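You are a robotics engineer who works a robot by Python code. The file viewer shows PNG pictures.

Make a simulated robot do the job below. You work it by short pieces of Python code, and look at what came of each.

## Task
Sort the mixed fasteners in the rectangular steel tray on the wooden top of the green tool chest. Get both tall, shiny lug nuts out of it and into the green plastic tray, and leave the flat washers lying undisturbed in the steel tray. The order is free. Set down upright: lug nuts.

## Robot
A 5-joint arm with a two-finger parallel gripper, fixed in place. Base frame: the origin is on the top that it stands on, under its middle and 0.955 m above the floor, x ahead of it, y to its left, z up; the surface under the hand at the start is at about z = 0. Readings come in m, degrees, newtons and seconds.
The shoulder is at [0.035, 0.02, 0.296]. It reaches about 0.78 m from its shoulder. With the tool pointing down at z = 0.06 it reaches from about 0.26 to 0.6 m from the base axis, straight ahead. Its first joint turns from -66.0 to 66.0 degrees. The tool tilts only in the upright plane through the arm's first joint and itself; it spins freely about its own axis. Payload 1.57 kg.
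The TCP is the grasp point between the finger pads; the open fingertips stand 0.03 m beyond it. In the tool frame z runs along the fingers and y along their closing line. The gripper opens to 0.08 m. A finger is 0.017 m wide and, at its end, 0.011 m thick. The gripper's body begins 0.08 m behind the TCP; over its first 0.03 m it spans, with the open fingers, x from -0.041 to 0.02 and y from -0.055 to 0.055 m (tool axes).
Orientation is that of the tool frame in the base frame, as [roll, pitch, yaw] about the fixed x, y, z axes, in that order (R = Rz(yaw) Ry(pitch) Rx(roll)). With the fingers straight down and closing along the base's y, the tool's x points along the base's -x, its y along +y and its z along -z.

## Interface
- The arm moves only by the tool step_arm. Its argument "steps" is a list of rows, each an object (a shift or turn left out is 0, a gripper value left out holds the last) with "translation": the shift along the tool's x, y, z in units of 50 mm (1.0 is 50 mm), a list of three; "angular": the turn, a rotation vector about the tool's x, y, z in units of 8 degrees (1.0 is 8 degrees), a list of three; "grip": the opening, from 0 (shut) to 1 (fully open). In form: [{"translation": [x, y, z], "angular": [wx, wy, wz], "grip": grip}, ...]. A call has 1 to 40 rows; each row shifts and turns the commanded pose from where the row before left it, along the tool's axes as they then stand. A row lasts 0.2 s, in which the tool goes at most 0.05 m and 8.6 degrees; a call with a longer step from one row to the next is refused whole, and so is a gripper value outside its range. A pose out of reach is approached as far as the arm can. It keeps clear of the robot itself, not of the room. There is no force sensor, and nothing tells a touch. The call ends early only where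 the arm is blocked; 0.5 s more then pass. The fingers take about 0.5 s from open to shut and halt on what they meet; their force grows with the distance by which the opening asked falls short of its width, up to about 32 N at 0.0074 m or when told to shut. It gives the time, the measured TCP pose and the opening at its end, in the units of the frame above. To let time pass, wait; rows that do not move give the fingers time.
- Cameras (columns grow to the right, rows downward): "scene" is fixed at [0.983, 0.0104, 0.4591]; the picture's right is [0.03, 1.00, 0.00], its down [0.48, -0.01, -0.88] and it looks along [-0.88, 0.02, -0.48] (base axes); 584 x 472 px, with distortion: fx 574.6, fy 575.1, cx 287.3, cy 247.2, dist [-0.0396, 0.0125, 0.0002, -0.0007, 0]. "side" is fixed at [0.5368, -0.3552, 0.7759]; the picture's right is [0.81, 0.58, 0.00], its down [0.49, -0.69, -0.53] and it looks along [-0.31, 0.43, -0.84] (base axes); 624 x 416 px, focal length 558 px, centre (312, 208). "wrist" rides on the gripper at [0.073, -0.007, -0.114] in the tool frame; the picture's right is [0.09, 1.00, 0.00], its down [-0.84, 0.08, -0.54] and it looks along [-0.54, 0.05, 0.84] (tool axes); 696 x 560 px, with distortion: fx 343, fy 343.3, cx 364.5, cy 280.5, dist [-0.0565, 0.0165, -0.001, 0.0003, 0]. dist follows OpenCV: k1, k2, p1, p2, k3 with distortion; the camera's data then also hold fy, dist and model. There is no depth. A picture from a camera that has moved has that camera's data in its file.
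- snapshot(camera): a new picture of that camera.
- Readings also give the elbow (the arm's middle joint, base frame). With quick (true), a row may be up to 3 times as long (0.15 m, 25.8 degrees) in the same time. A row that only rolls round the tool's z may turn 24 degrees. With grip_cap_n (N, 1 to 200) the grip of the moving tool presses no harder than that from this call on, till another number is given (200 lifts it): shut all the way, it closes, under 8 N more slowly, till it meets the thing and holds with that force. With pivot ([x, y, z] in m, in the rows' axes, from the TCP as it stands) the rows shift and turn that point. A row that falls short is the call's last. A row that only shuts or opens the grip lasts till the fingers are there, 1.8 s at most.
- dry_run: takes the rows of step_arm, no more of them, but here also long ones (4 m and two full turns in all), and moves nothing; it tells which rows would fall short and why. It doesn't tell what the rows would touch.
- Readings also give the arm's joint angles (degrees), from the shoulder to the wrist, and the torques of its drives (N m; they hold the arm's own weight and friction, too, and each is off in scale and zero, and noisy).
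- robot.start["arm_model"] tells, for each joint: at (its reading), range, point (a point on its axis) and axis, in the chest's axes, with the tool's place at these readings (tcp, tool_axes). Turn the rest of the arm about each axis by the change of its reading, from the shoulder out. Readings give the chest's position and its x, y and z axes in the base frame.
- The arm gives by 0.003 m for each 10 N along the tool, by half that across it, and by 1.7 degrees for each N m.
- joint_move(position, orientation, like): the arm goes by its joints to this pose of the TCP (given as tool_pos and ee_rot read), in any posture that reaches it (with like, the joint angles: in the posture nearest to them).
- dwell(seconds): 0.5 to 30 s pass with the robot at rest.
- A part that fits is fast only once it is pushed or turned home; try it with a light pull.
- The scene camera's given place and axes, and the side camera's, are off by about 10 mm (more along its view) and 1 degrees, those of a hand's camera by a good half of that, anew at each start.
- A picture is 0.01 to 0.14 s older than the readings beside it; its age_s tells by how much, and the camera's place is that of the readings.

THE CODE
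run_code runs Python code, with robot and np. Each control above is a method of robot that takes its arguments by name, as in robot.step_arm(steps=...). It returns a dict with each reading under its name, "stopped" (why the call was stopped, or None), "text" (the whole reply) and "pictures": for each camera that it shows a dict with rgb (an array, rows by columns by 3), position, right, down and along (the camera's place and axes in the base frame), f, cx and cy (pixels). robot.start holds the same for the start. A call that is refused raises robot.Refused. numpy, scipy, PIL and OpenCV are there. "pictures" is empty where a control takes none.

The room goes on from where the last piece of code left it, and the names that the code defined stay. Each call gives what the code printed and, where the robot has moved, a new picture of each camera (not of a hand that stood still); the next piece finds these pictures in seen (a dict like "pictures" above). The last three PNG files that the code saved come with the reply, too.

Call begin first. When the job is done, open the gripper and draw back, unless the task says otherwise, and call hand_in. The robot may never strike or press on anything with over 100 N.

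Request:
begin()

```text
The code runs in /workdir/runs/start0.
time_s: 0.0
tool_pos: [0.3385, 0.192, 0.2528]
ee_rot: [180.0, 0.0, 180.0]
opening: 0.0798
joint angles: [-29.6, 7.1, 0.0, 102.9, 0.0, 70.0, 29.6]
joint torques: [-0.09, -4.88, -0.15, -3.81, -0.03, 0.01, -0.01]
elbow: [0.084, 0.0483, 0.5494]
chest position: [0.0, -0.0001, 0.2958]
chest axes: [[1.0, -0.0002, 0.0], [0.0002, 1.0, 0.0], [0.0, 0.0, 1.0]]
at 0 s; pictures: scene, wrist, side
```

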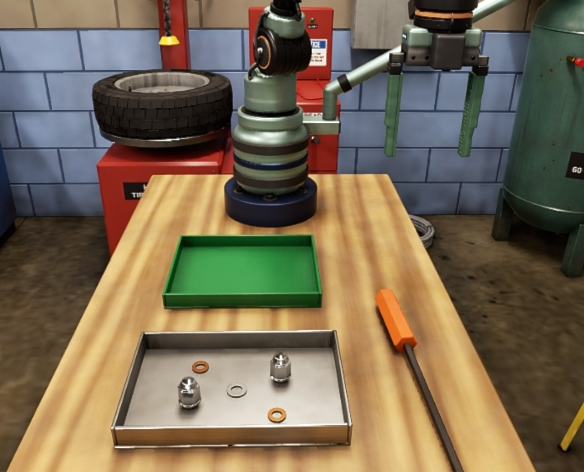

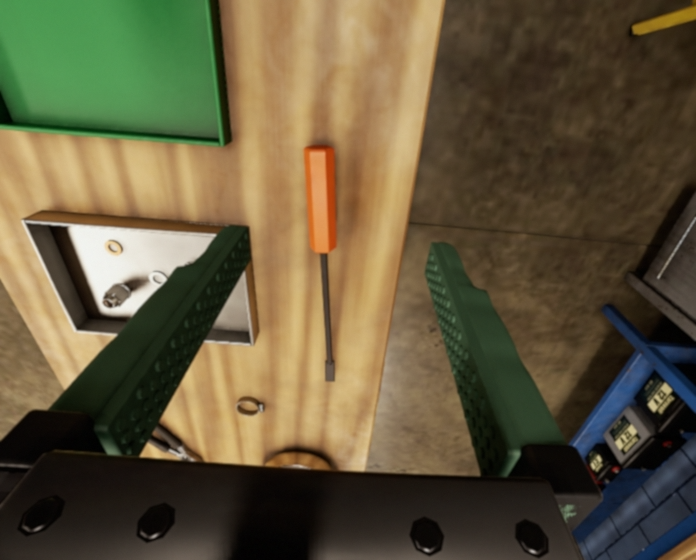

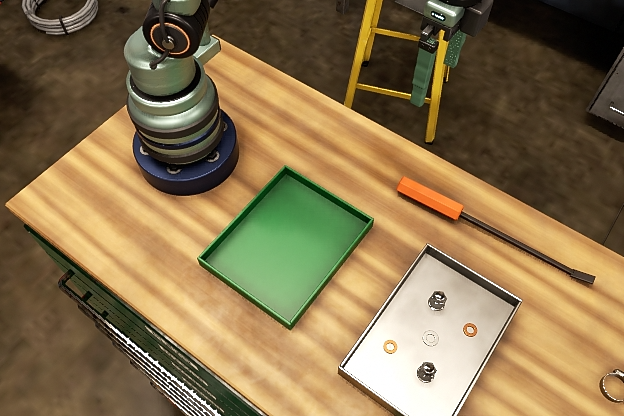

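```python
import numpy as np, cv2
from PIL import Image
print({k:v for k,v in robot.start.items() if k not in('pictures','text')})
for k,p in robot.start['pictures'].items():
    print(k,{a:b for a,b in p.items() if a!='rgb'})
P0=robot.start['pictures']
def crop(p,x0,y0,x1,y1,s,name):
    im=Image.fromarray(np.asarray(p['rgb']).astype(np.uint8)).crop((x0,y0,x1,y1)).resize(((x1-x0)*s,(y1-y0)*s),Image.BICUBIC)
    im.save(name)
crop(P0['scene'],100,320,370,460,4,'a.png')
crop(P0['side'],330,230,540,416,5,'b.png')
```

```text
{'stopped': None, 'time_s': 0.0, 'tool_pos': [0.3385, 0.192, 0.2528], 'ee_rot': [180.0, 0.0, 180.0], 'opening': 0.0798, 'joint angles': [-29.6, 7.1, 0.0, 102.9, 0.0, 70.0, 29.6], 'joint torques': [-0.09, -4.88, -0.15, -3.81, -0.03, 0.01, -0.01], 'elbow': [0.084, 0.0483, 0.5494], 'chest position': [0.0, -0.0001, 0.2958], 'chest axes': [[1.0, -0.0002, 0.0], [0.0002, 1.0, 0.0], [0.0, 0.0, 1.0]], 'arm_model': {'at': [-29.62, 7.12, 0.0, 102.88, 0.0, 70.0, 29.63], 'range': [[-64.0, 64.0], [-84.0, 118.0], [0.0, 0.0], [2.0, 147.0], [0.0, 0.0], [-107.0, 124.0], [-172.0, 172.0]], 'point': [[0.0, 0.0, -0.106], [0.0348, 0.0198, 0.0], [0.0431, 0.0245, 0.0767], [0.0831, 0.0472, 0.2527], [0.1692, 0.0962, 0.242], [0.3372, 0.1917, 0.1717], [0.3372, 0.1917, 0.1117]], 'axis': [[0.0, 0.0, -1.0], [-0.4943, 0.8693, 0.0], [0.0, 0.0, 0.0], [-0.4943, 0.8693, 0.0], [0.0, 0.0, 0.0], [-0.4943, 0.8693, 0.0], [0.0001, 0.0, -1.0]], 'slides': [False, False, False, False, False, False, False], 'tcp': [0.3372, 0.1918, -0.0433], 'tool_axes': [[-1.0, 0.0002, -0.0001], [0.0002, 1.0, 0.0], [0.0001, 0.0, -1.0]]}}
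scene {'position': array([0.983 , 0.0104, 0.4591]), 'right': array([0.0262, 0.9997, 0.    ]), 'down': array([ 0.4813, -0.0126, -0.8764]), 'along': array([-0.8761,  0.023 , -0.4815]), 'f': 574.6, 'cx': 287.3, 'cy': 247.2, 'fy': 575.1, 'dist': array([-0.0396,  0.0125,  0.0002, -0.0007,  0.    ]), 'model': 'radial', 'age_s': 0.071}
wrist {'position': array([0.2636, 0.186 , 0.3672]), 'right': array([-9.210e-02,  9.958e-01,  6.000e-04]), 'down': array([0.837 , 0.0771, 0.5418]), 'along': array([ 0.5394,  0.0504, -0.8405]), 'f': 343.0, 'cx': 364.5, 'cy': 280.5, 'fy': 343.3, 'dist': array([-0.0565,  0.0165, -0.001 ,  0.0003,  0.    ]), 'model': 'radial', 'age_s': 0.072}
side {'position': array([ 0.5368, -0.3552,  0.7759]), 'right': array([0.8117, 0.5841, 0.    ]), 'down': array([ 0.4936, -0.6859, -0.5347]), 'along': array([-0.3124,  0.434 , -0.845 ]), 'f': 557.8, 'cx': 312.0, 'cy': 208.0, 'age_s': 0.104}
at 0 s; pictures: a.png, b.png
```

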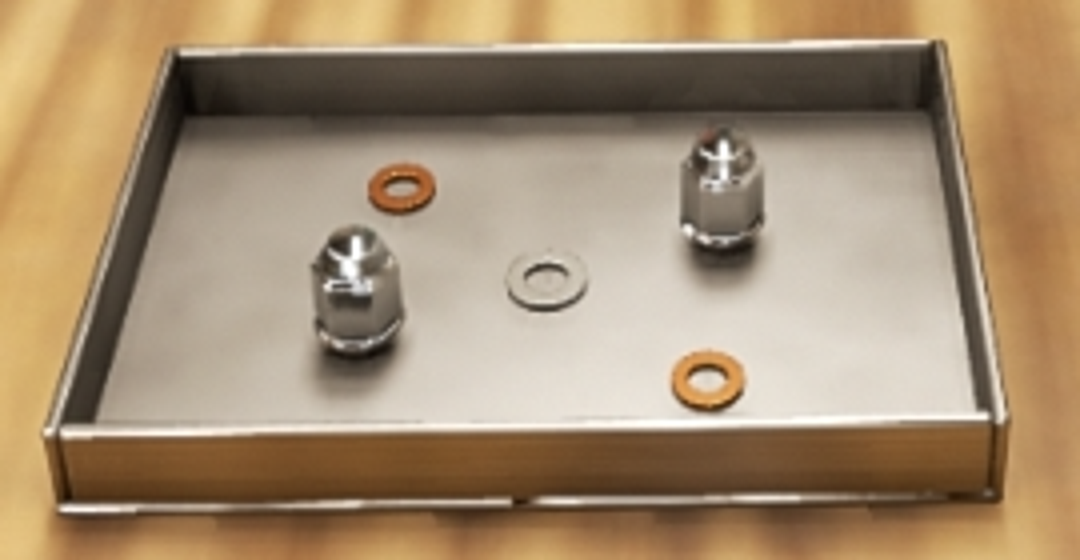

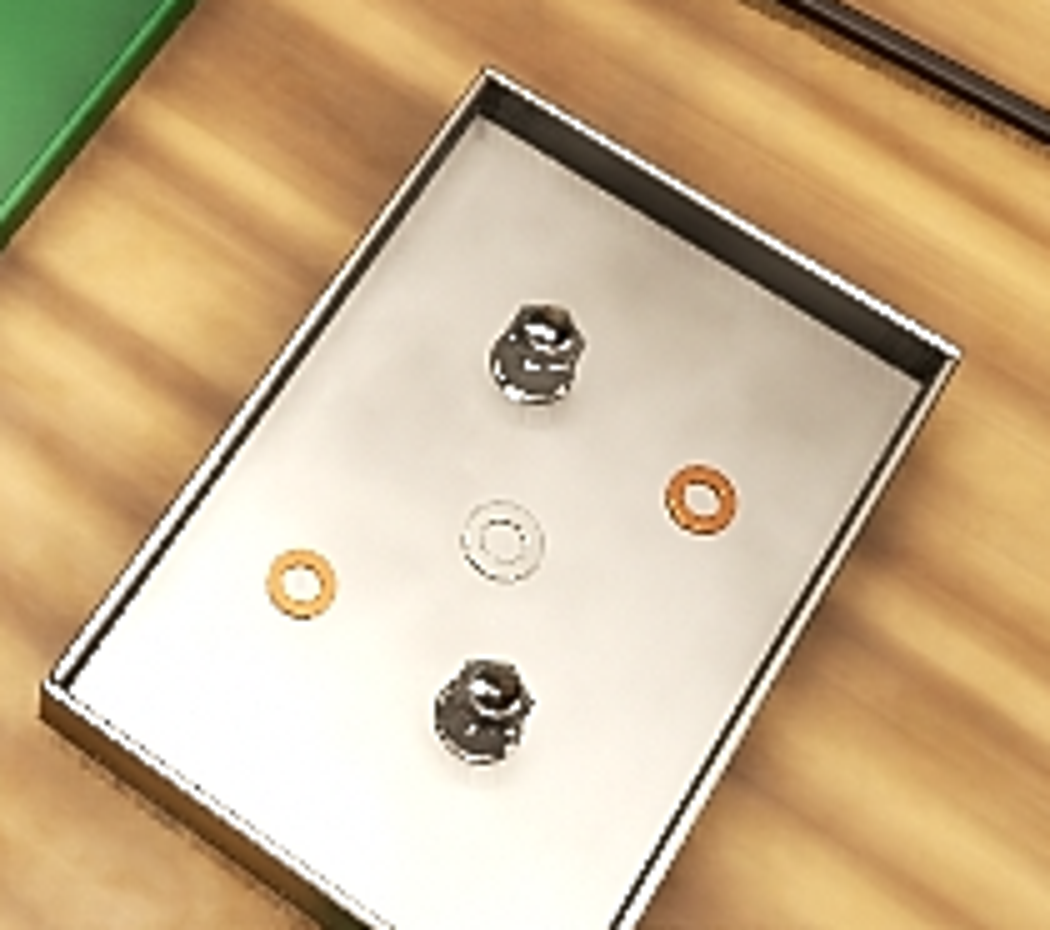

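```python
from scipy.spatial.transform import Rotation as Rot
def KD(p):
    K=np.array([[p['f'],0,p['cx']],[0,p.get('fy',p['f']),p['cy']],[0,0,1.]])
    return K,np.array(p.get('dist',np.zeros(5)),float)
def ray(p,uv):
    K,D=KD(p)
    n=cv2.undistortPoints(np.array([[uv]],float),K,D)[0,0]
    d=n[0]*p['right']+n[1]*p['down']+p['along']
    return np.array(p['position']),d/np.linalg.norm(d)
def onz(p,uv,z):
    o,d=ray(p,uv); return o+d*(z-o[2])/d[2]
def proj(p,X):
    X=np.atleast_2d(X)-p['position']; K,D=KD(p)
    c=np.stack([X@p['right'],X@p['down'],X@p['along']],1)
    return cv2.projectPoints(c,np.zeros(3),np.zeros(3),K,D)[0][:,0]
def tri(obs):
    A=np.zeros((3,3));b=np.zeros(3);rs=[]
    for p,uv in obs:
        o,d=ray(p,uv);M=np.eye(3)-np.outer(d,d);A+=M;b+=M@o;rs.append((o,M))
    X=np.linalg.solve(A,b)
    return X,[round(float(np.linalg.norm(M@(X-o))),4) for o,M in rs]
np.set_printoptions(precision=4,suppress=True)
sc,sd,wr=P0['scene'],P0['side'],P0['wrist']
S=lambda x,y:(100+x/4-.5,320+y/4-.5); T=lambda x,y:(330+x/5-.5,230+y/5-.5)
for n,a,b in [('w1',S(402,187),T(301,583)),('w2',S(547,279),T(503,541)),('w3',S(708,379),T(701,499)),('nutA top',S(724,135),T(549,325)),('nutB top',S(352,235),T(494,683)),
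  ('c1',S(172,48),T(48,685)),('c2',S(940,42),T(487,70)),('c3',S(1005,418),T(958,354)),
  ('g1',(181,236),(199,260)),('g2',(313,235),(286,166)),('g3',(321,292),(374,219)),('g4',(163,294),(290,323))]:
    print(n,tri([(sc,a),(sd,b)]),onz(sc,a,0.003),onz(sd,b,0.003))
print(onz(wr,(114,247),.003),onz(wr,(158,278),.003))
```

```text
w1 (array([ 0.4742, -0.0819,  0.0217]), [0.0069, 0.0069]) [ 0.4465 -0.0802  0.003 ] [ 0.4758 -0.0819  0.003 ]
w2 (array([ 0.5138, -0.0386,  0.0223]), [0.0071, 0.0071]) [ 0.4872 -0.0347  0.003 ] [ 0.5163 -0.0377  0.003 ]
w3 (array([0.5532, 0.0046, 0.0234]), [0.0073, 0.0073]) [0.5272 0.0107 0.003 ] [0.5564 0.0066 0.003 ]
nutA top (array([0.4949, 0.0101, 0.0554]), [0.007, 0.007]) [0.4246 0.0167 0.003 ] [0.4946 0.0287 0.003 ]
nutB top (array([ 0.5312, -0.0866,  0.0544]), [0.0073, 0.0073]) [ 0.4674 -0.0926  0.003 ] [ 0.5343 -0.0749  0.003 ]
c1 (array([ 0.4359, -0.1523,  0.0435]), [0.0069, 0.0069]) [ 0.3762 -0.1626  0.003 ] [ 0.4339 -0.1478  0.003 ]
c2 (array([0.4402, 0.0757, 0.045 ]), [0.0057, 0.0057]) [0.3793 0.088  0.003 ] [0.4368 0.0938 0.003 ]
c3 (array([0.592 , 0.0745, 0.0471]), [0.0078, 0.0078]) [0.5435 0.0893 0.003 ] [0.5977 0.0915 0.003 ]
g1 (array([ 0.1769, -0.1414,  0.0352]), [0.0058, 0.0058]) [ 0.1086 -0.1486  0.003 ] [ 0.1647 -0.1378  0.003 ]
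g2 (array([0.1792, 0.0696, 0.0365]), [0.0033, 0.0033]) [0.1109 0.0774 0.003 ] [0.1647 0.0851 0.003 ]
g3 (array([0.3524, 0.0672, 0.0413]), [0.0051, 0.0051]) [0.2886 0.0773 0.003 ] [0.3449 0.0833 0.003 ]
g4 (array([ 0.3466, -0.1418,  0.038 ]), [0.0055, 0.0055]) [ 0.288  -0.1501  0.003 ] [ 0.3405 -0.1371  0.003 ]
[ 0.4773 -0.1009  0.003 ] [ 0.518  -0.0561  0.003 ]
at 0 s; pictures: none, as the robot has not moved
```

```python
cur=dict(robot.start)
def Rof(r): return Rot.from_euler('xyz',r['ee_rot'],degrees=True)
def Rdown(yaw): return Rot.from_euler('xyz',[180,0,180+yaw],degrees=True)
def rows_to(pos,R=None,step=0.03,astep=7.5,grip=None,frm=None):
    p0,R0=(np.array(cur['tool_pos']),Rof(cur)) if frm is None else frm
    R1=R0 if R is None else R
    d=np.array(pos)-p0; rv=(R0.inv()*R1).as_rotvec()
    n=int(max(1,np.ceil(np.linalg.norm(d)/step),np.ceil(np.degrees(np.linalg.norm(rv))/astep)))
    rows=[]
    for i in range(n):
        Ri=R0*Rot.from_rotvec(rv*i/n)
        r={'translation':(Ri.inv().apply(d/n)/0.05).tolist(),'angular':(np.degrees(rv/n)/8).tolist()}
        if grip is not None: r['grip']=grip
        rows.append(r)
    return rows
def show(r): print({k:r[k] for k in ('stopped','time_s','tool_pos','ee_rot','opening','joint angles','joint torques')})
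def go(pos,yaw=0,R=None,**k):
    global cur
    kw={a:k.pop(a) for a in ('grip_cap_n',) if a in k}
    cur=robot.step_arm(steps=rows_to(pos,Rdown(yaw) if R is None else R,**k),**kw); show(cur); return cur
views=[]
def snap(cams=('wrist','scene','side')):
    v={'tcp':np.array(cur['tool_pos']),'R':Rof(cur),'opening':cur['opening']}
    for c in cams: v[c]=robot.snapshot(camera=c)['pictures'][c]
    views.append(v); return v
def save(p,name,s=1):
    h,w=p['rgb'].shape[:2]; crop(p,0,0,w,h,s,name)
go([0.46,-0.04,0.2]); robot.dwell(seconds=0.5); v=snap(); save(v['wrist'],'a.png',2)
```

```text
{'stopped': None, 'time_s': 2.3, 'tool_pos': [0.4592, -0.0453, 0.2018], 'ee_rot': [180.0, -0.1, 180.0], 'opening': 0.0798, 'joint angles': [5.6, 26.0, 0.0, 87.8, 0.0, 66.3, -5.6], 'joint torques': [-0.54, -6.77, -0.16, -3.61, -0.07, -0.06, 0.03]}
at 3 s; pictures: scene, wrist, side, a.png
```

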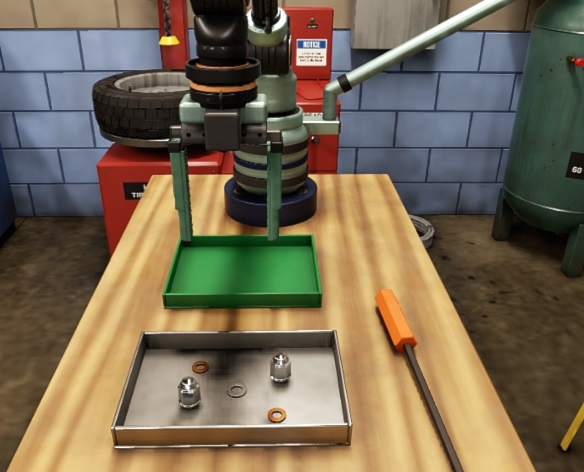

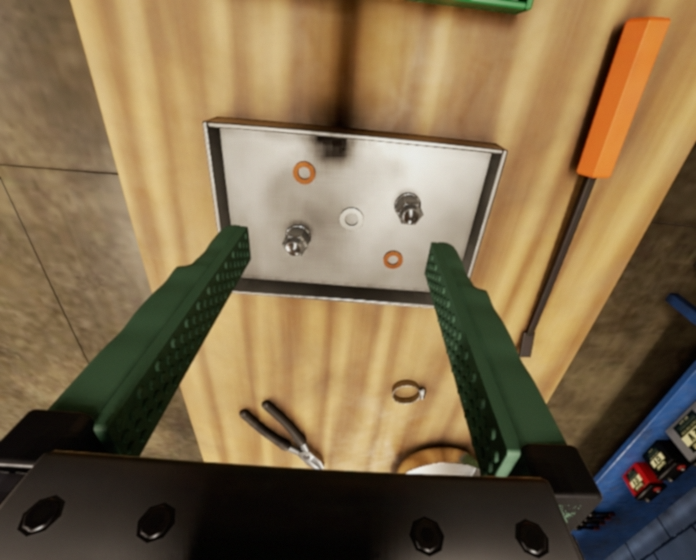

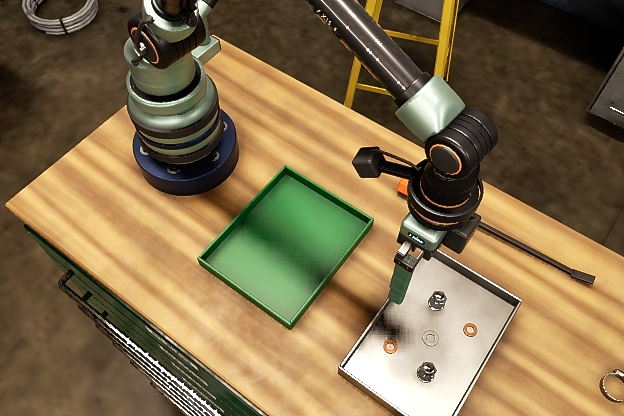

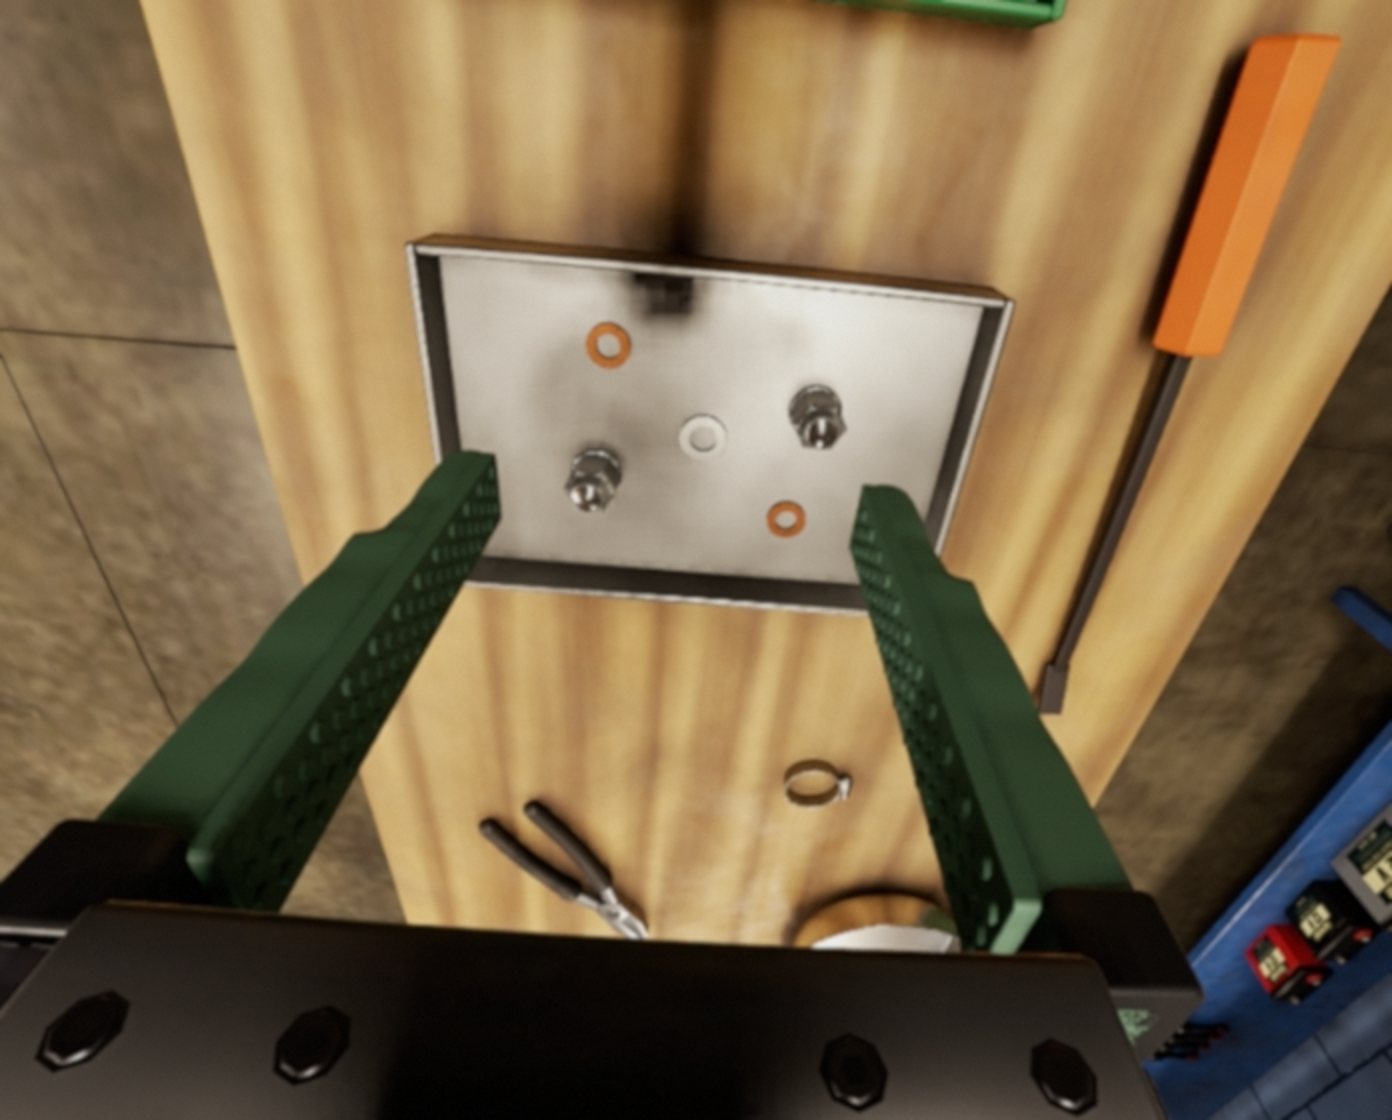

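```python
def rest(s=0.5):
    global cur
    cur=robot.dwell(seconds=s); show(cur); return cur
rest(); views[-1]['tcp']=np.array(cur['tool_pos']); views[-1]['R']=Rof(cur)
print(views[-1]['wrist']['position'])
for pos,yaw in [([0.50,-0.04,0.13],0),([0.49,-0.04,0.15],60),([0.49,-0.04,0.15],-60)]:
    go(pos,yaw); rest(); v=snap()
for i,n in zip((1,2,3),'abc'): save(views[i]['wrist'],n+'.png',2)
```

```text
{'stopped': None, 'time_s': 3.3, 'tool_pos': [0.4573, -0.0443, 0.2023], 'ee_rot': [180.0, 0.0, 180.0], 'opening': 0.0798, 'joint angles': [5.5, 25.9, 0.0, 88.0, 0.0, 66.1, -5.5], 'joint torques': [-0.05, -6.25, -0.1, -3.83, -0.08, 0.03, -0.01]}
[ 0.3862 -0.0496  0.3157]
{'stopped': None, 'time_s': 4.3, 'tool_pos': [0.5041, -0.0362, 0.1281], 'ee_rot': [180.0, -0.1, 180.0], 'opening': 0.0798, 'joint angles': [4.0, 42.2, 0.0, 77.4, 0.0, 60.6, -4.0], 'joint torques': [-0.45, -8.0, -0.16, -3.71, -0.09, -0.06, -0.01]}
{'stopped': None, 'time_s': 4.8, 'tool_pos': [0.5038, -0.0362, 0.1285], 'ee_rot': [180.0, 0.0, 180.0], 'opening': 0.0798, 'joint angles': [4.0, 42.0, 0.0, 77.7, 0.0, 60.3, -4.0], 'joint torques': [-0.25, -7.89, -0.16, -3.61, -0.06, -0.02, 0.0]}
{'stopped': None, 'time_s': 6.9, 'tool_pos': [0.487, -0.0411, 0.1483], 'ee_rot': [-179.7, 0.1, -120.0], 'opening': 0.0798, 'joint angles': [4.8, 36.4, 0.0, 82.5, 0.0, 60.9, -64.6], 'joint torques': [-0.4, -6.95, -0.35, -3.61, -0.05, -0.02, 0.05]}
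{'stopped': None, 'time_s': 7.4, 'tool_pos': [0.4869, -0.0409, 0.1481], 'ee_rot': [-179.7, 0.1, -120.3], 'opening': 0.0798, 'joint angles': [4.7, 36.4, 0.0, 82.6, 0.0, 60.9, -64.5], 'joint torques': [-0.3, -7.15, -0.21, -3.8, -0.06, 0.0, 0.02]}
{'stopped': None, 'time_s': 10.9, 'tool_pos': [0.491, -0.0392, 0.1487], 'ee_rot': [-179.8, 0.0, 120.3], 'opening': 0.0798, 'joint angles': [4.6, 37.3, 0.0, 80.8, 0.0, 62.1, 55.1], 'joint torques': [-0.3, -7.62, -0.14, -3.74, -0.06, 0.09, 0.02]}
{'stopped': None, 'time_s': 11.4, 'tool_pos': [0.491, -0.0391, 0.149], 'ee_rot': [-179.8, -0.1, 120.3], 'opening': 0.0798, 'joint angles': [4.6, 37.3, 0.0, 80.8, 0.0, 62.1, 55.0], 'joint torques': [-0.18, -6.98, -0.18, -3.79, -0.06, 0.01, -0.04]}
at 11 s; pictures: scene, wrist, side, a.png, b.png, c.png
```

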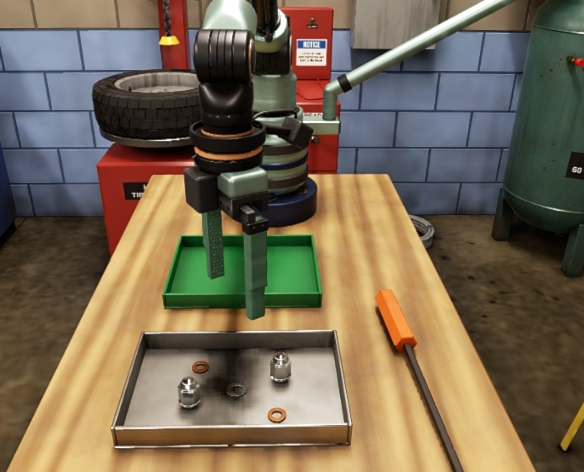

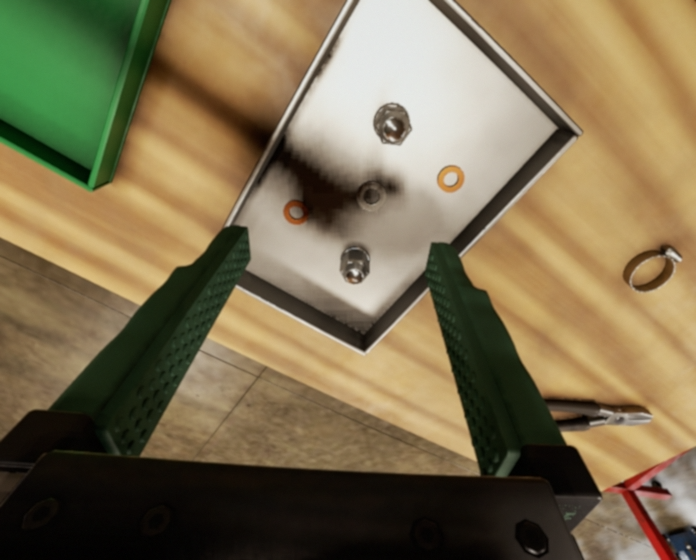

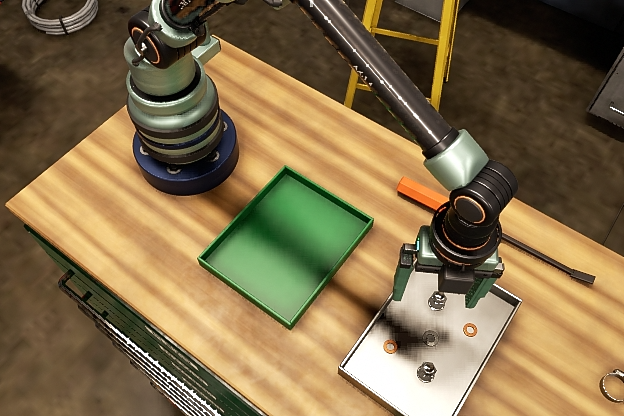

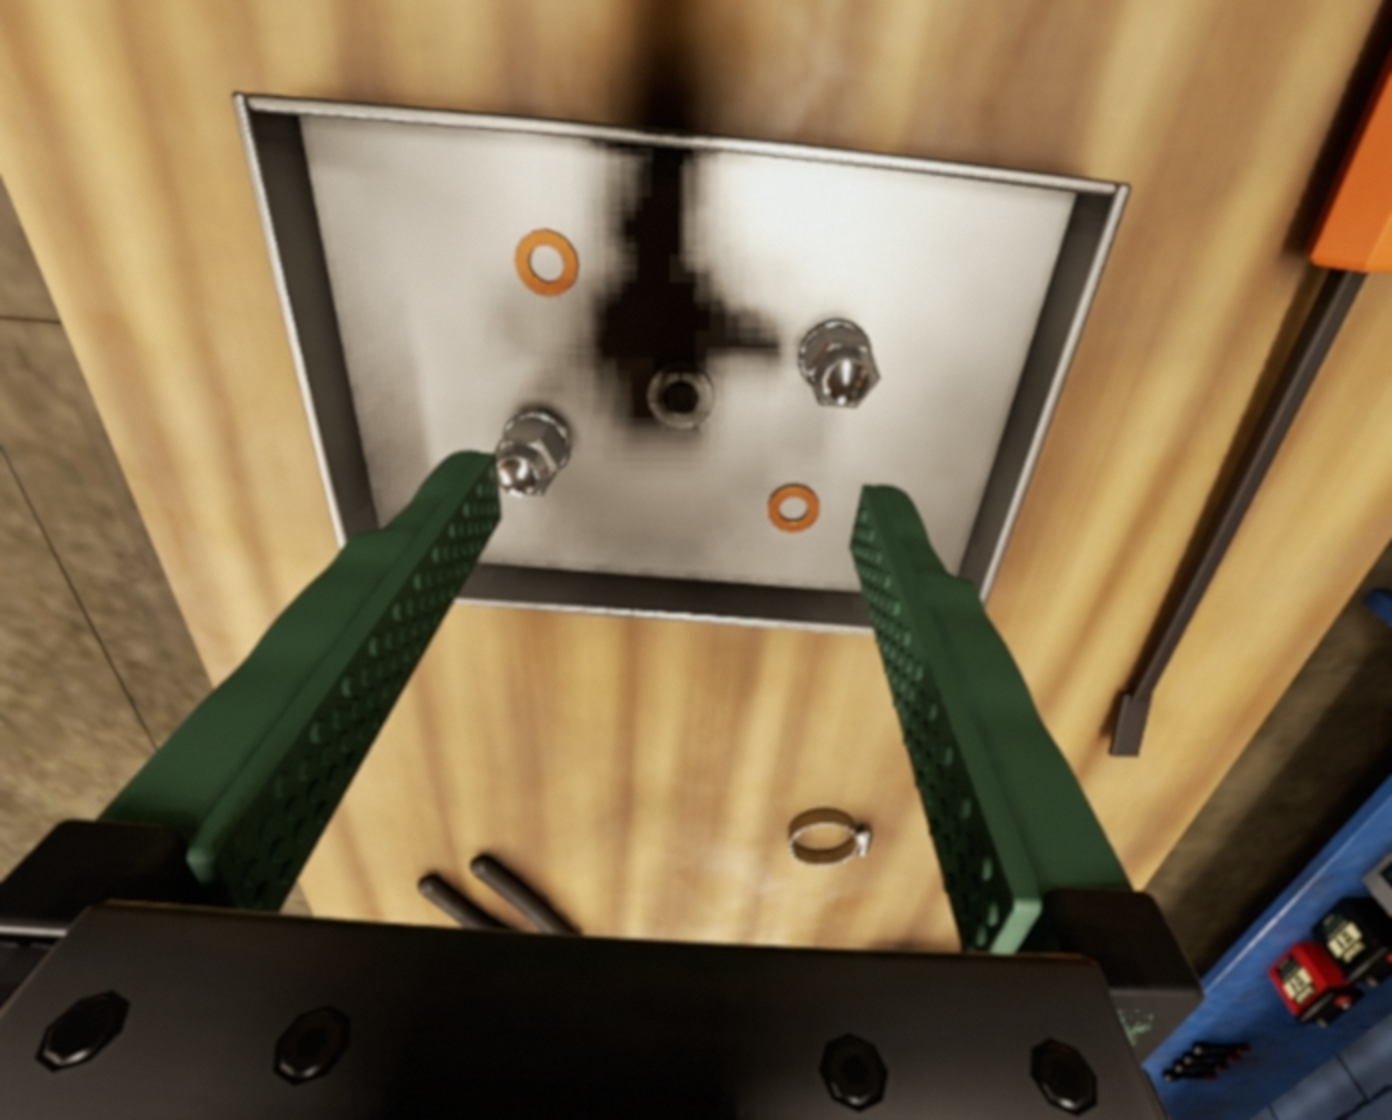

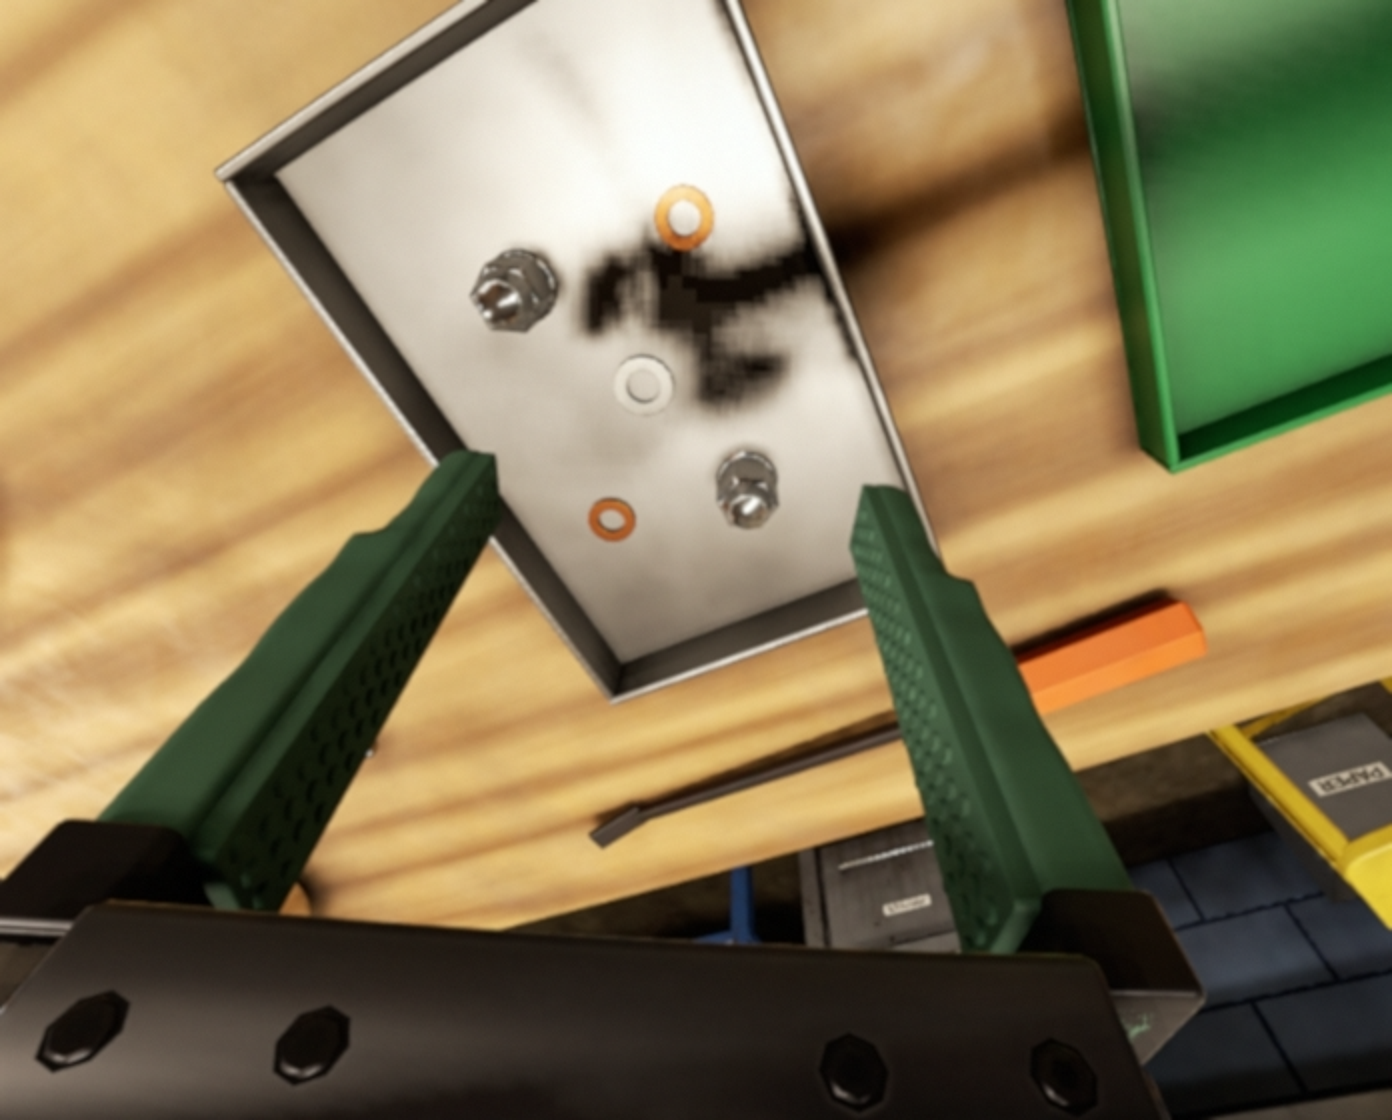

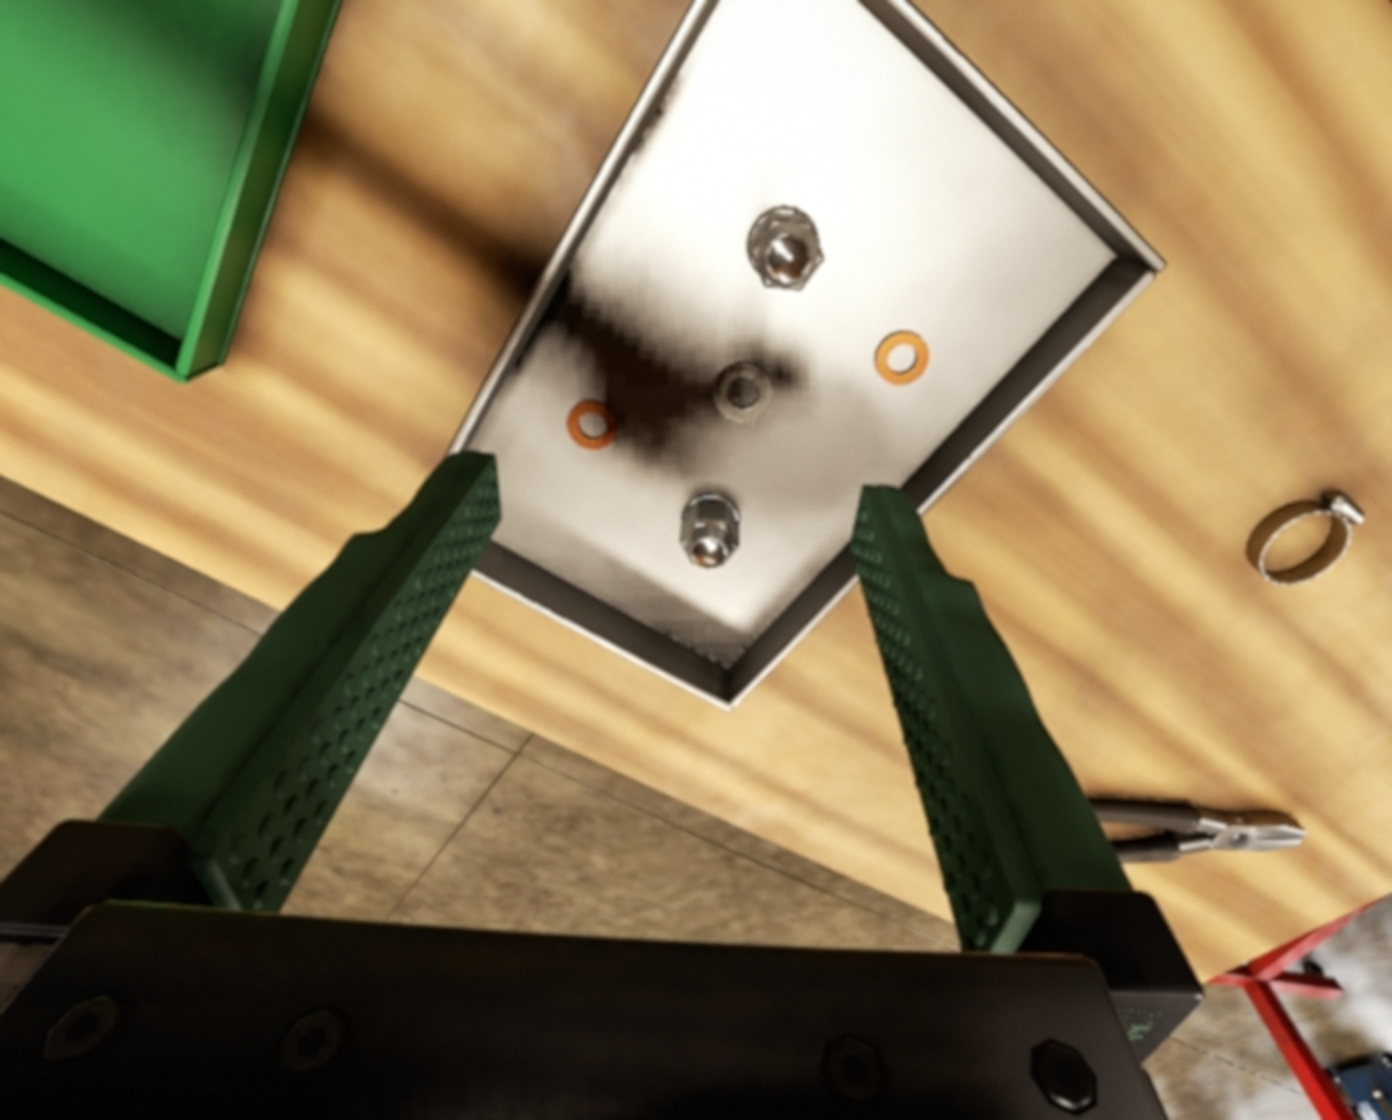

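```python
from scipy.optimize import least_squares
H=lambda x,y:(x/2-.5,y/2-.5)
W=[wr]+[v['wrist'] for v in views]
TP=[(np.array(robot.start['tool_pos']),Rof(robot.start))]+[(v['tcp'],v['R']) for v in views]
for p,(t,R) in zip(W,TP): print(R.inv().apply(p['position']-t), R.inv().apply(p['along']),R.inv().apply(p['right']))
obs={
'w1':[('sc',S(402,187)),('sd',T(301,583)),(0,(113.5,246.5)),(1,H(609,345)),(2,H(547,262)),(3,H(684,217)),(4,H(592,424))],
'w2':[('sc',S(547,279)),('sd',T(503,541)),(1,H(703,437)),(2,H(681,397)),(3,H(644,384)),(4,H(742,392))],
'w3':[('sc',S(708,379)),('sd',T(701,499)),(1,H(786,519)),(2,H(793,508)),(3,H(612,519)),(4,H(902,357))],
'c1':[('sc',S(168,47)),('sd',T(43,685)),(0,(22,219)),(1,H(406,244)),(2,H(234,94))],
'c2':[('sc',S(944,41)),('sd',T(486,66)),(1,H(1015,301)),(2,H(1131,185))],
'c3':[('sc',S(1010,420)),('sd',T(962,354)),(0,(253,345)),(3,H(613,703)),(4,H(1166,265))],
'c4':[('sc',S(44,432)),(3,H(215,173)),(4,H(730,709))],
'g1':[('sc',(180.5,235.5)),('sd',(198,260))],
'g2':[('sc',(313.5,234.5)),('sd',(286,165.5))],
'g3':[('sc',(321.5,292)),('sd',(374,219)),(3,H(1174,472))],
'g4':[('sc',(163,294)),('sd',(290,324)),(4,H(184,381))],
}
def adj(p,x):
    A=np.stack([p['right'],p['down'],p['along']],1)
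    A2=A@Rot.from_rotvec(x[3:]).as_matrix()
    q=dict(p);q['position']=p['position']+A@x[:3];q['right'],q['down'],q['along']=A2.T
    return q
names=list(obs)
def cams(x):
    c={'sc':adj(sc,x[6:12]),'sd':adj(sd,x[12:18])}
    for i,p in enumerate(W): c[i]=adj(p,x[:6])
    return c
tips=[((0.0085,-0.04,0.03),H(495,455)),((-0.0085,-0.04,0.03),H(501,518)),((0.0085,0.04,0.03),H(863,486)),((-0.0085,0.04,0.03),H(850,546))]
def res(x,wt=1,verbose=False):
    c=cams(x);r=[]
    for j,n in enumerate(names):
        X=x[18+3*j:21+3*j]
        e=[proj(c[k],X)[0]-uv for k,uv in obs[n]]
        if verbose: print(n,X,[(k,np.round(a,1).tolist()) for (k,_),a in zip(obs[n],e)])
        r+=list(np.concatenate(e)/(0.7 if n[0]=='w' else 1.2))
    t,R=TP[2]
    for q,uv in tips:
        e=proj(c[2],t+R.apply(q))[0]-uv
        if verbose: print('tip',e)
        r+=list(e*wt/2)
    r+=list(x[:3]/.005)+list(x[3:6]/.01)+list(x[6:9]/.01)+list(x[9:12]/.017)+list(x[12:15]/.01)+list(x[15:18]/.017)
    return np.array(r)
c0=cams(np.zeros(18))
x0=np.concatenate([np.zeros(18)]+[tri([(c0[k],uv) for k,uv in obs[n]])[0] for n in names])
for wt in (0,1):
    s=least_squares(res,x0,args=(wt,),loss='soft_l1',x_scale=0.01); print(wt,s.cost,s.x[:18].reshape(3,6)); res(s.x,wt,True)
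```

```text
[ 0.0749 -0.006  -0.1144] [-0.5394  0.0504  0.8405] [ 0.0921  0.9958 -0.0006]
[ 0.0711 -0.0053 -0.1134] [-0.5391  0.0484  0.8409] [0.0909 0.9959 0.0009]
[ 0.0733 -0.005  -0.1132] [-0.5395  0.0488  0.8406] [ 0.0896  0.996  -0.0004]
[ 0.0704 -0.0072 -0.1141] [-0.5405  0.0523  0.8398] [ 0.0928  0.9957 -0.0023]
[ 0.0734 -0.0072 -0.1152] [-0.5395  0.0505  0.8404] [0.0941 0.9955 0.0006]
0 10.085794769187691 [[ 0.013   0.0001  0.0011  0.0046 -0.002  -0.0036]
 [-0.0035  0.011  -0.0145  0.0061 -0.0022 -0.0038]
 [-0.0023 -0.0038 -0.0071  0.0007 -0.0067 -0.0124]]
w1 [ 0.4709 -0.0834  0.0105] [('sc', [0.2, 0.2]), ('sd', [0.2, 0.0]), (0, [-0.3, 0.4]), (1, [0.2, -0.3]), (2, [-0.4, 1.0]), (3, [0.7, -0.4]), (4, [0.2, -0.4])]
w2 [ 0.5106 -0.0389  0.0106] [('sc', [-0.2, -0.1]), ('sd', [-0.1, 0.1]), (1, [0.2, 0.2]), (2, [-0.5, 0.1]), (3, [0.1, -0.0]), (4, [0.1, -0.5])]
w3 [0.5503 0.0061 0.0107] [('sc', [-0.0, 0.1]), ('sd', [0.1, 0.1]), (1, [0.3, -0.1]), (2, [-0.0, 0.5]), (3, [0.2, -0.1]), (4, [-0.3, 0.0])]
c1 [ 0.4319 -0.1573  0.0337] [('sc', [0.1, -0.1]), ('sd', [-0.0, 0.1]), (0, [-0.4, -0.2]), (1, [0.8, -1.0]), (2, [-0.3, 0.8])]
c2 [0.4313 0.0801 0.0333] [('sc', [0.6, -0.7]), ('sd', [0.1, -0.1]), (1, [0.5, -0.5]), (2, [-0.8, 0.3])]
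c3 [0.5895 0.0801 0.0337] [('sc', [-0.5, 0.4]), ('sd', [0.2, -0.5]), (0, [-0.5, 0.0]), (3, [-0.3, 0.2]), (4, [-0.0, -0.5])]
c4 [ 0.5897 -0.1562  0.0346] [('sc', [0.3, 0.1]), (3, [0.0, -0.1]), (4, [-0.0, 0.2])]
g1 [ 0.1666 -0.1486  0.0273] [('sc', [-0.5, 0.3]), ('sd', [0.1, -0.6])]
g2 [0.165  0.0697 0.0274] [('sc', [0.4, -0.3]), ('sd', [-0.1, 0.5])]
g3 [0.3407 0.069  0.0289] [('sc', [-0.0, -0.1]), ('sd', [-0.9, -0.1]), (3, [-0.2, 0.3])]
g4 [ 0.3415 -0.1471  0.0292] [('sc', [-0.2, -0.4]), ('sd', [-0.2, -0.1]), (4, [0.2, -0.1])]
tip [-1.2195 -3.4332]
tip [-0.9731 -1.7407]
tip [-8.8703 -4.0714]
tip [-8.7122 -2.2461]
1 17.142249951337636 [[ 0.0119 -0.0015  0.0025  0.0029  0.0004 -0.0005]
 [-0.0049  0.0124 -0.0145  0.0053 -0.0002 -0.0041]
 [-0.0027 -0.0033 -0.0072  0.0003 -0.0066 -0.0112]]
w1 [ 0.4708 -0.0836  0.0079] [('sc', [0.2, 0.2]), ('sd', [0.2, 0.0]), (0, [-0.5, 0.6]), (1, [0.1, -0.5]), (2, [-0.1, 1.1]), (3, [1.1, -0.6]), (4, [0.4, -0.3])]
w2 [ 0.5106 -0.0391  0.0082] [('sc', [-0.2, -0.1]), ('sd', [-0.1, 0.1]), (1, [0.1, 0.1]), (2, [-0.3, 0.2]), (3, [0.3, -0.1]), (4, [0.3, -0.3])]
w3 [0.5505 0.0059 0.0083] [('sc', [-0.1, 0.1]), ('sd', [0.1, 0.1]), (1, [0.2, -0.2]), (2, [0.1, 0.6]), (3, [0.4, -0.1]), (4, [-0.2, 0.2])]
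c1 [ 0.4315 -0.1576  0.0309] [('sc', [0.1, 0.0]), ('sd', [-0.1, 0.2]), (0, [-0.9, -0.0]), (1, [0.6, -1.3]), (2, [-0.0, 0.7])]
c2 [0.4313 0.0802 0.0309] [('sc', [0.6, -0.7]), ('sd', [0.1, -0.1]), (1, [0.5, -0.8]), (2, [-0.7, 0.4])]
c3 [0.5898 0.08   0.0314] [('sc', [-0.5, 0.5]), ('sd', [0.2, -0.5]), (0, [-0.3, 0.2]), (3, [0.0, 0.2]), (4, [-0.1, -0.2])]
c4 [ 0.5896 -0.1567  0.0322] [('sc', [0.3, 0.0]), (3, [-0.1, -0.2]), (4, [0.1, 0.0])]
g1 [ 0.1652 -0.1485  0.0241] [('sc', [-0.5, 0.3]), ('sd', [0.1, -0.5])]
g2 [0.1641 0.0704 0.0245] [('sc', [0.4, -0.3]), ('sd', [-0.1, 0.5])]
g3 [0.3407 0.0694 0.0266] [('sc', [0.1, -0.2]), ('sd', [-0.8, -0.2]), (3, [-0.3, 0.1])]
g4 [ 0.3408 -0.1472  0.0262] [('sc', [-0.2, -0.3]), ('sd', [-0.1, -0.1]), (4, [0.2, -0.1])]
tip [-1.1583 -0.5965]
tip [-0.8104  1.2576]
tip [-7.0151 -1.6364]
tip [-6.9745  0.3076]
at 11 s; pictures: none, as the robot has not moved
```

```python
CO=np.mean([R.inv().apply(p['position']-t) for p,(t,R) in zip(W,TP)],0); print(CO)
CO=np.array([0.073,-0.0065,-0.114])
TPraw=list(TP)
TP=[(p['position']-R.apply(CO),R) for p,(t,R) in zip(W,TP)]
for t,R in TP: print(t)
tips=[((0.0085,-0.041,0.03),H(495,455)),((-0.0085,-0.041,0.03),H(501,518)),((0.0085,0.041,0.03),H(863,486)),((-0.0085,0.041,0.03),H(850,546))]
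s=least_squares(res,x0,args=(1,),loss='soft_l1',x_scale=0.01); print(s.cost,s.x[:18].reshape(3,6)); res(s.x,1,True)
X=s.x; C=cams(X)
nA=tri([(C['sc'],S(724,135)),(C['sd'],T(549,325)),(C[2],H(845,380)),(C[3],H(748,508)),(C[4],H(790,258))]);print(nA)
nB=tri([(C['sc'],S(352,235)),(C['sd'],T(494,683)),(C[2],H(515,475)),(C[3],H(497,301)),(C[4],H(708,552))]);print(nB)
def patch(p,Xc,r=30,s=8):
    u,v=proj(p,Xc)[0];x0,y0=int(u-r),int(v-r)
    im=np.array(Image.fromarray(np.asarray(p['rgb']).astype(np.uint8)).crop((x0,y0,x0+2*r,y0+2*r)).resize((2*r*s,2*r*s),Image.BICUBIC))
    return im,(x0,y0)
for n,fn in((nA[0],'a.png'),(nB[0],'b.png')):
    ims=[patch(C[k],[n[0],n[1],0.024]) for k in ('sc','sd',1,2,3,4)]
    print([o for _,o in ims]); ims=[i for i,_ in ims]
    Image.fromarray(np.vstack([np.hstack(ims[:3]),np.hstack(ims[3:])])).save(fn)
```

```text
[ 0.0726 -0.0061 -0.1141]
[0.3366 0.1925 0.2532]
[ 0.4592 -0.0431  0.2017]
[ 0.5035 -0.0347  0.1277]
[ 0.4888 -0.039   0.1482]
[ 0.4902 -0.0391  0.1503]
12.094288849147405 [[ 0.0122 -0.0021  0.0035  0.0033 -0.0002 -0.0013]
 [-0.0045  0.0135 -0.014   0.0053 -0.0006 -0.0041]
 [-0.0025 -0.003  -0.0062 -0.0001 -0.0069 -0.0115]]
w1 [ 0.4708 -0.0836  0.0067] [('sc', [0.2, 0.2]), ('sd', [0.2, 0.0]), (0, [-0.4, 0.5]), (1, [0.1, -0.5]), (2, [-0.2, 1.1]), (3, [1.0, -0.5]), (4, [0.3, -0.3])]
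w2 [ 0.5106 -0.0391  0.007 ] [('sc', [-0.2, -0.1]), ('sd', [-0.1, 0.1]), (1, [0.1, 0.1]), (2, [-0.4, 0.2]), (3, [0.3, -0.1]), (4, [0.2, -0.3])]
w3 [0.5505 0.006  0.0071] [('sc', [-0.1, 0.1]), ('sd', [0.1, 0.1]), (1, [0.2, -0.2]), (2, [0.1, 0.6]), (3, [0.4, -0.1]), (4, [-0.2, 0.1])]
c1 [ 0.4316 -0.1576  0.0298] [('sc', [0.1, -0.0]), ('sd', [-0.0, 0.2]), (0, [-0.7, -0.1]), (1, [0.6, -1.2]), (2, [-0.1, 0.8])]
c2 [0.4313 0.0803 0.0297] [('sc', [0.6, -0.7]), ('sd', [0.1, -0.1]), (1, [0.5, -0.7]), (2, [-0.7, 0.4])]
c3 [0.5897 0.0801 0.0302] [('sc', [-0.5, 0.4]), ('sd', [0.2, -0.5]), (0, [-0.3, 0.2]), (3, [-0.0, 0.2]), (4, [-0.1, -0.3])]
c4 [ 0.5897 -0.1566  0.031 ] [('sc', [0.3, 0.1]), (3, [-0.0, -0.1]), (4, [0.1, 0.1])]
g1 [ 0.1653 -0.1486  0.023 ] [('sc', [-0.5, 0.3]), ('sd', [0.1, -0.5])]
g2 [0.1641 0.0703 0.0233] [('sc', [0.4, -0.3]), ('sd', [-0.1, 0.5])]
g3 [0.3406 0.0694 0.0254] [('sc', [0.0, -0.2]), ('sd', [-0.8, -0.1]), (3, [-0.3, 0.2])]
g4 [ 0.3409 -0.1472  0.0251] [('sc', [-0.2, -0.3]), ('sd', [-0.1, -0.1]), (4, [0.2, -0.1])]
tip [-0.7556 -0.9431]
tip [-0.4358  1.0324]
tip [-1.7126 -1.4289]
tip [-1.9865  0.5812]
(array([0.4901, 0.0106, 0.0398]), [0.0009, 0.0006, 0.0008, 0.0016, 0.001])
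(array([ 0.5297, -0.0885,  0.0403]), [0.0002, 0.0005, 0.0008, 0.0013, 0.0006])
[(250, 334), (407, 269), (378, 178), (388, 152), (344, 215), (361, 94)]
[(158, 359), (396, 340), (265, 209), (233, 197), (227, 115), (323, 235)]
at 11 s; pictures: a.png, b.png
```

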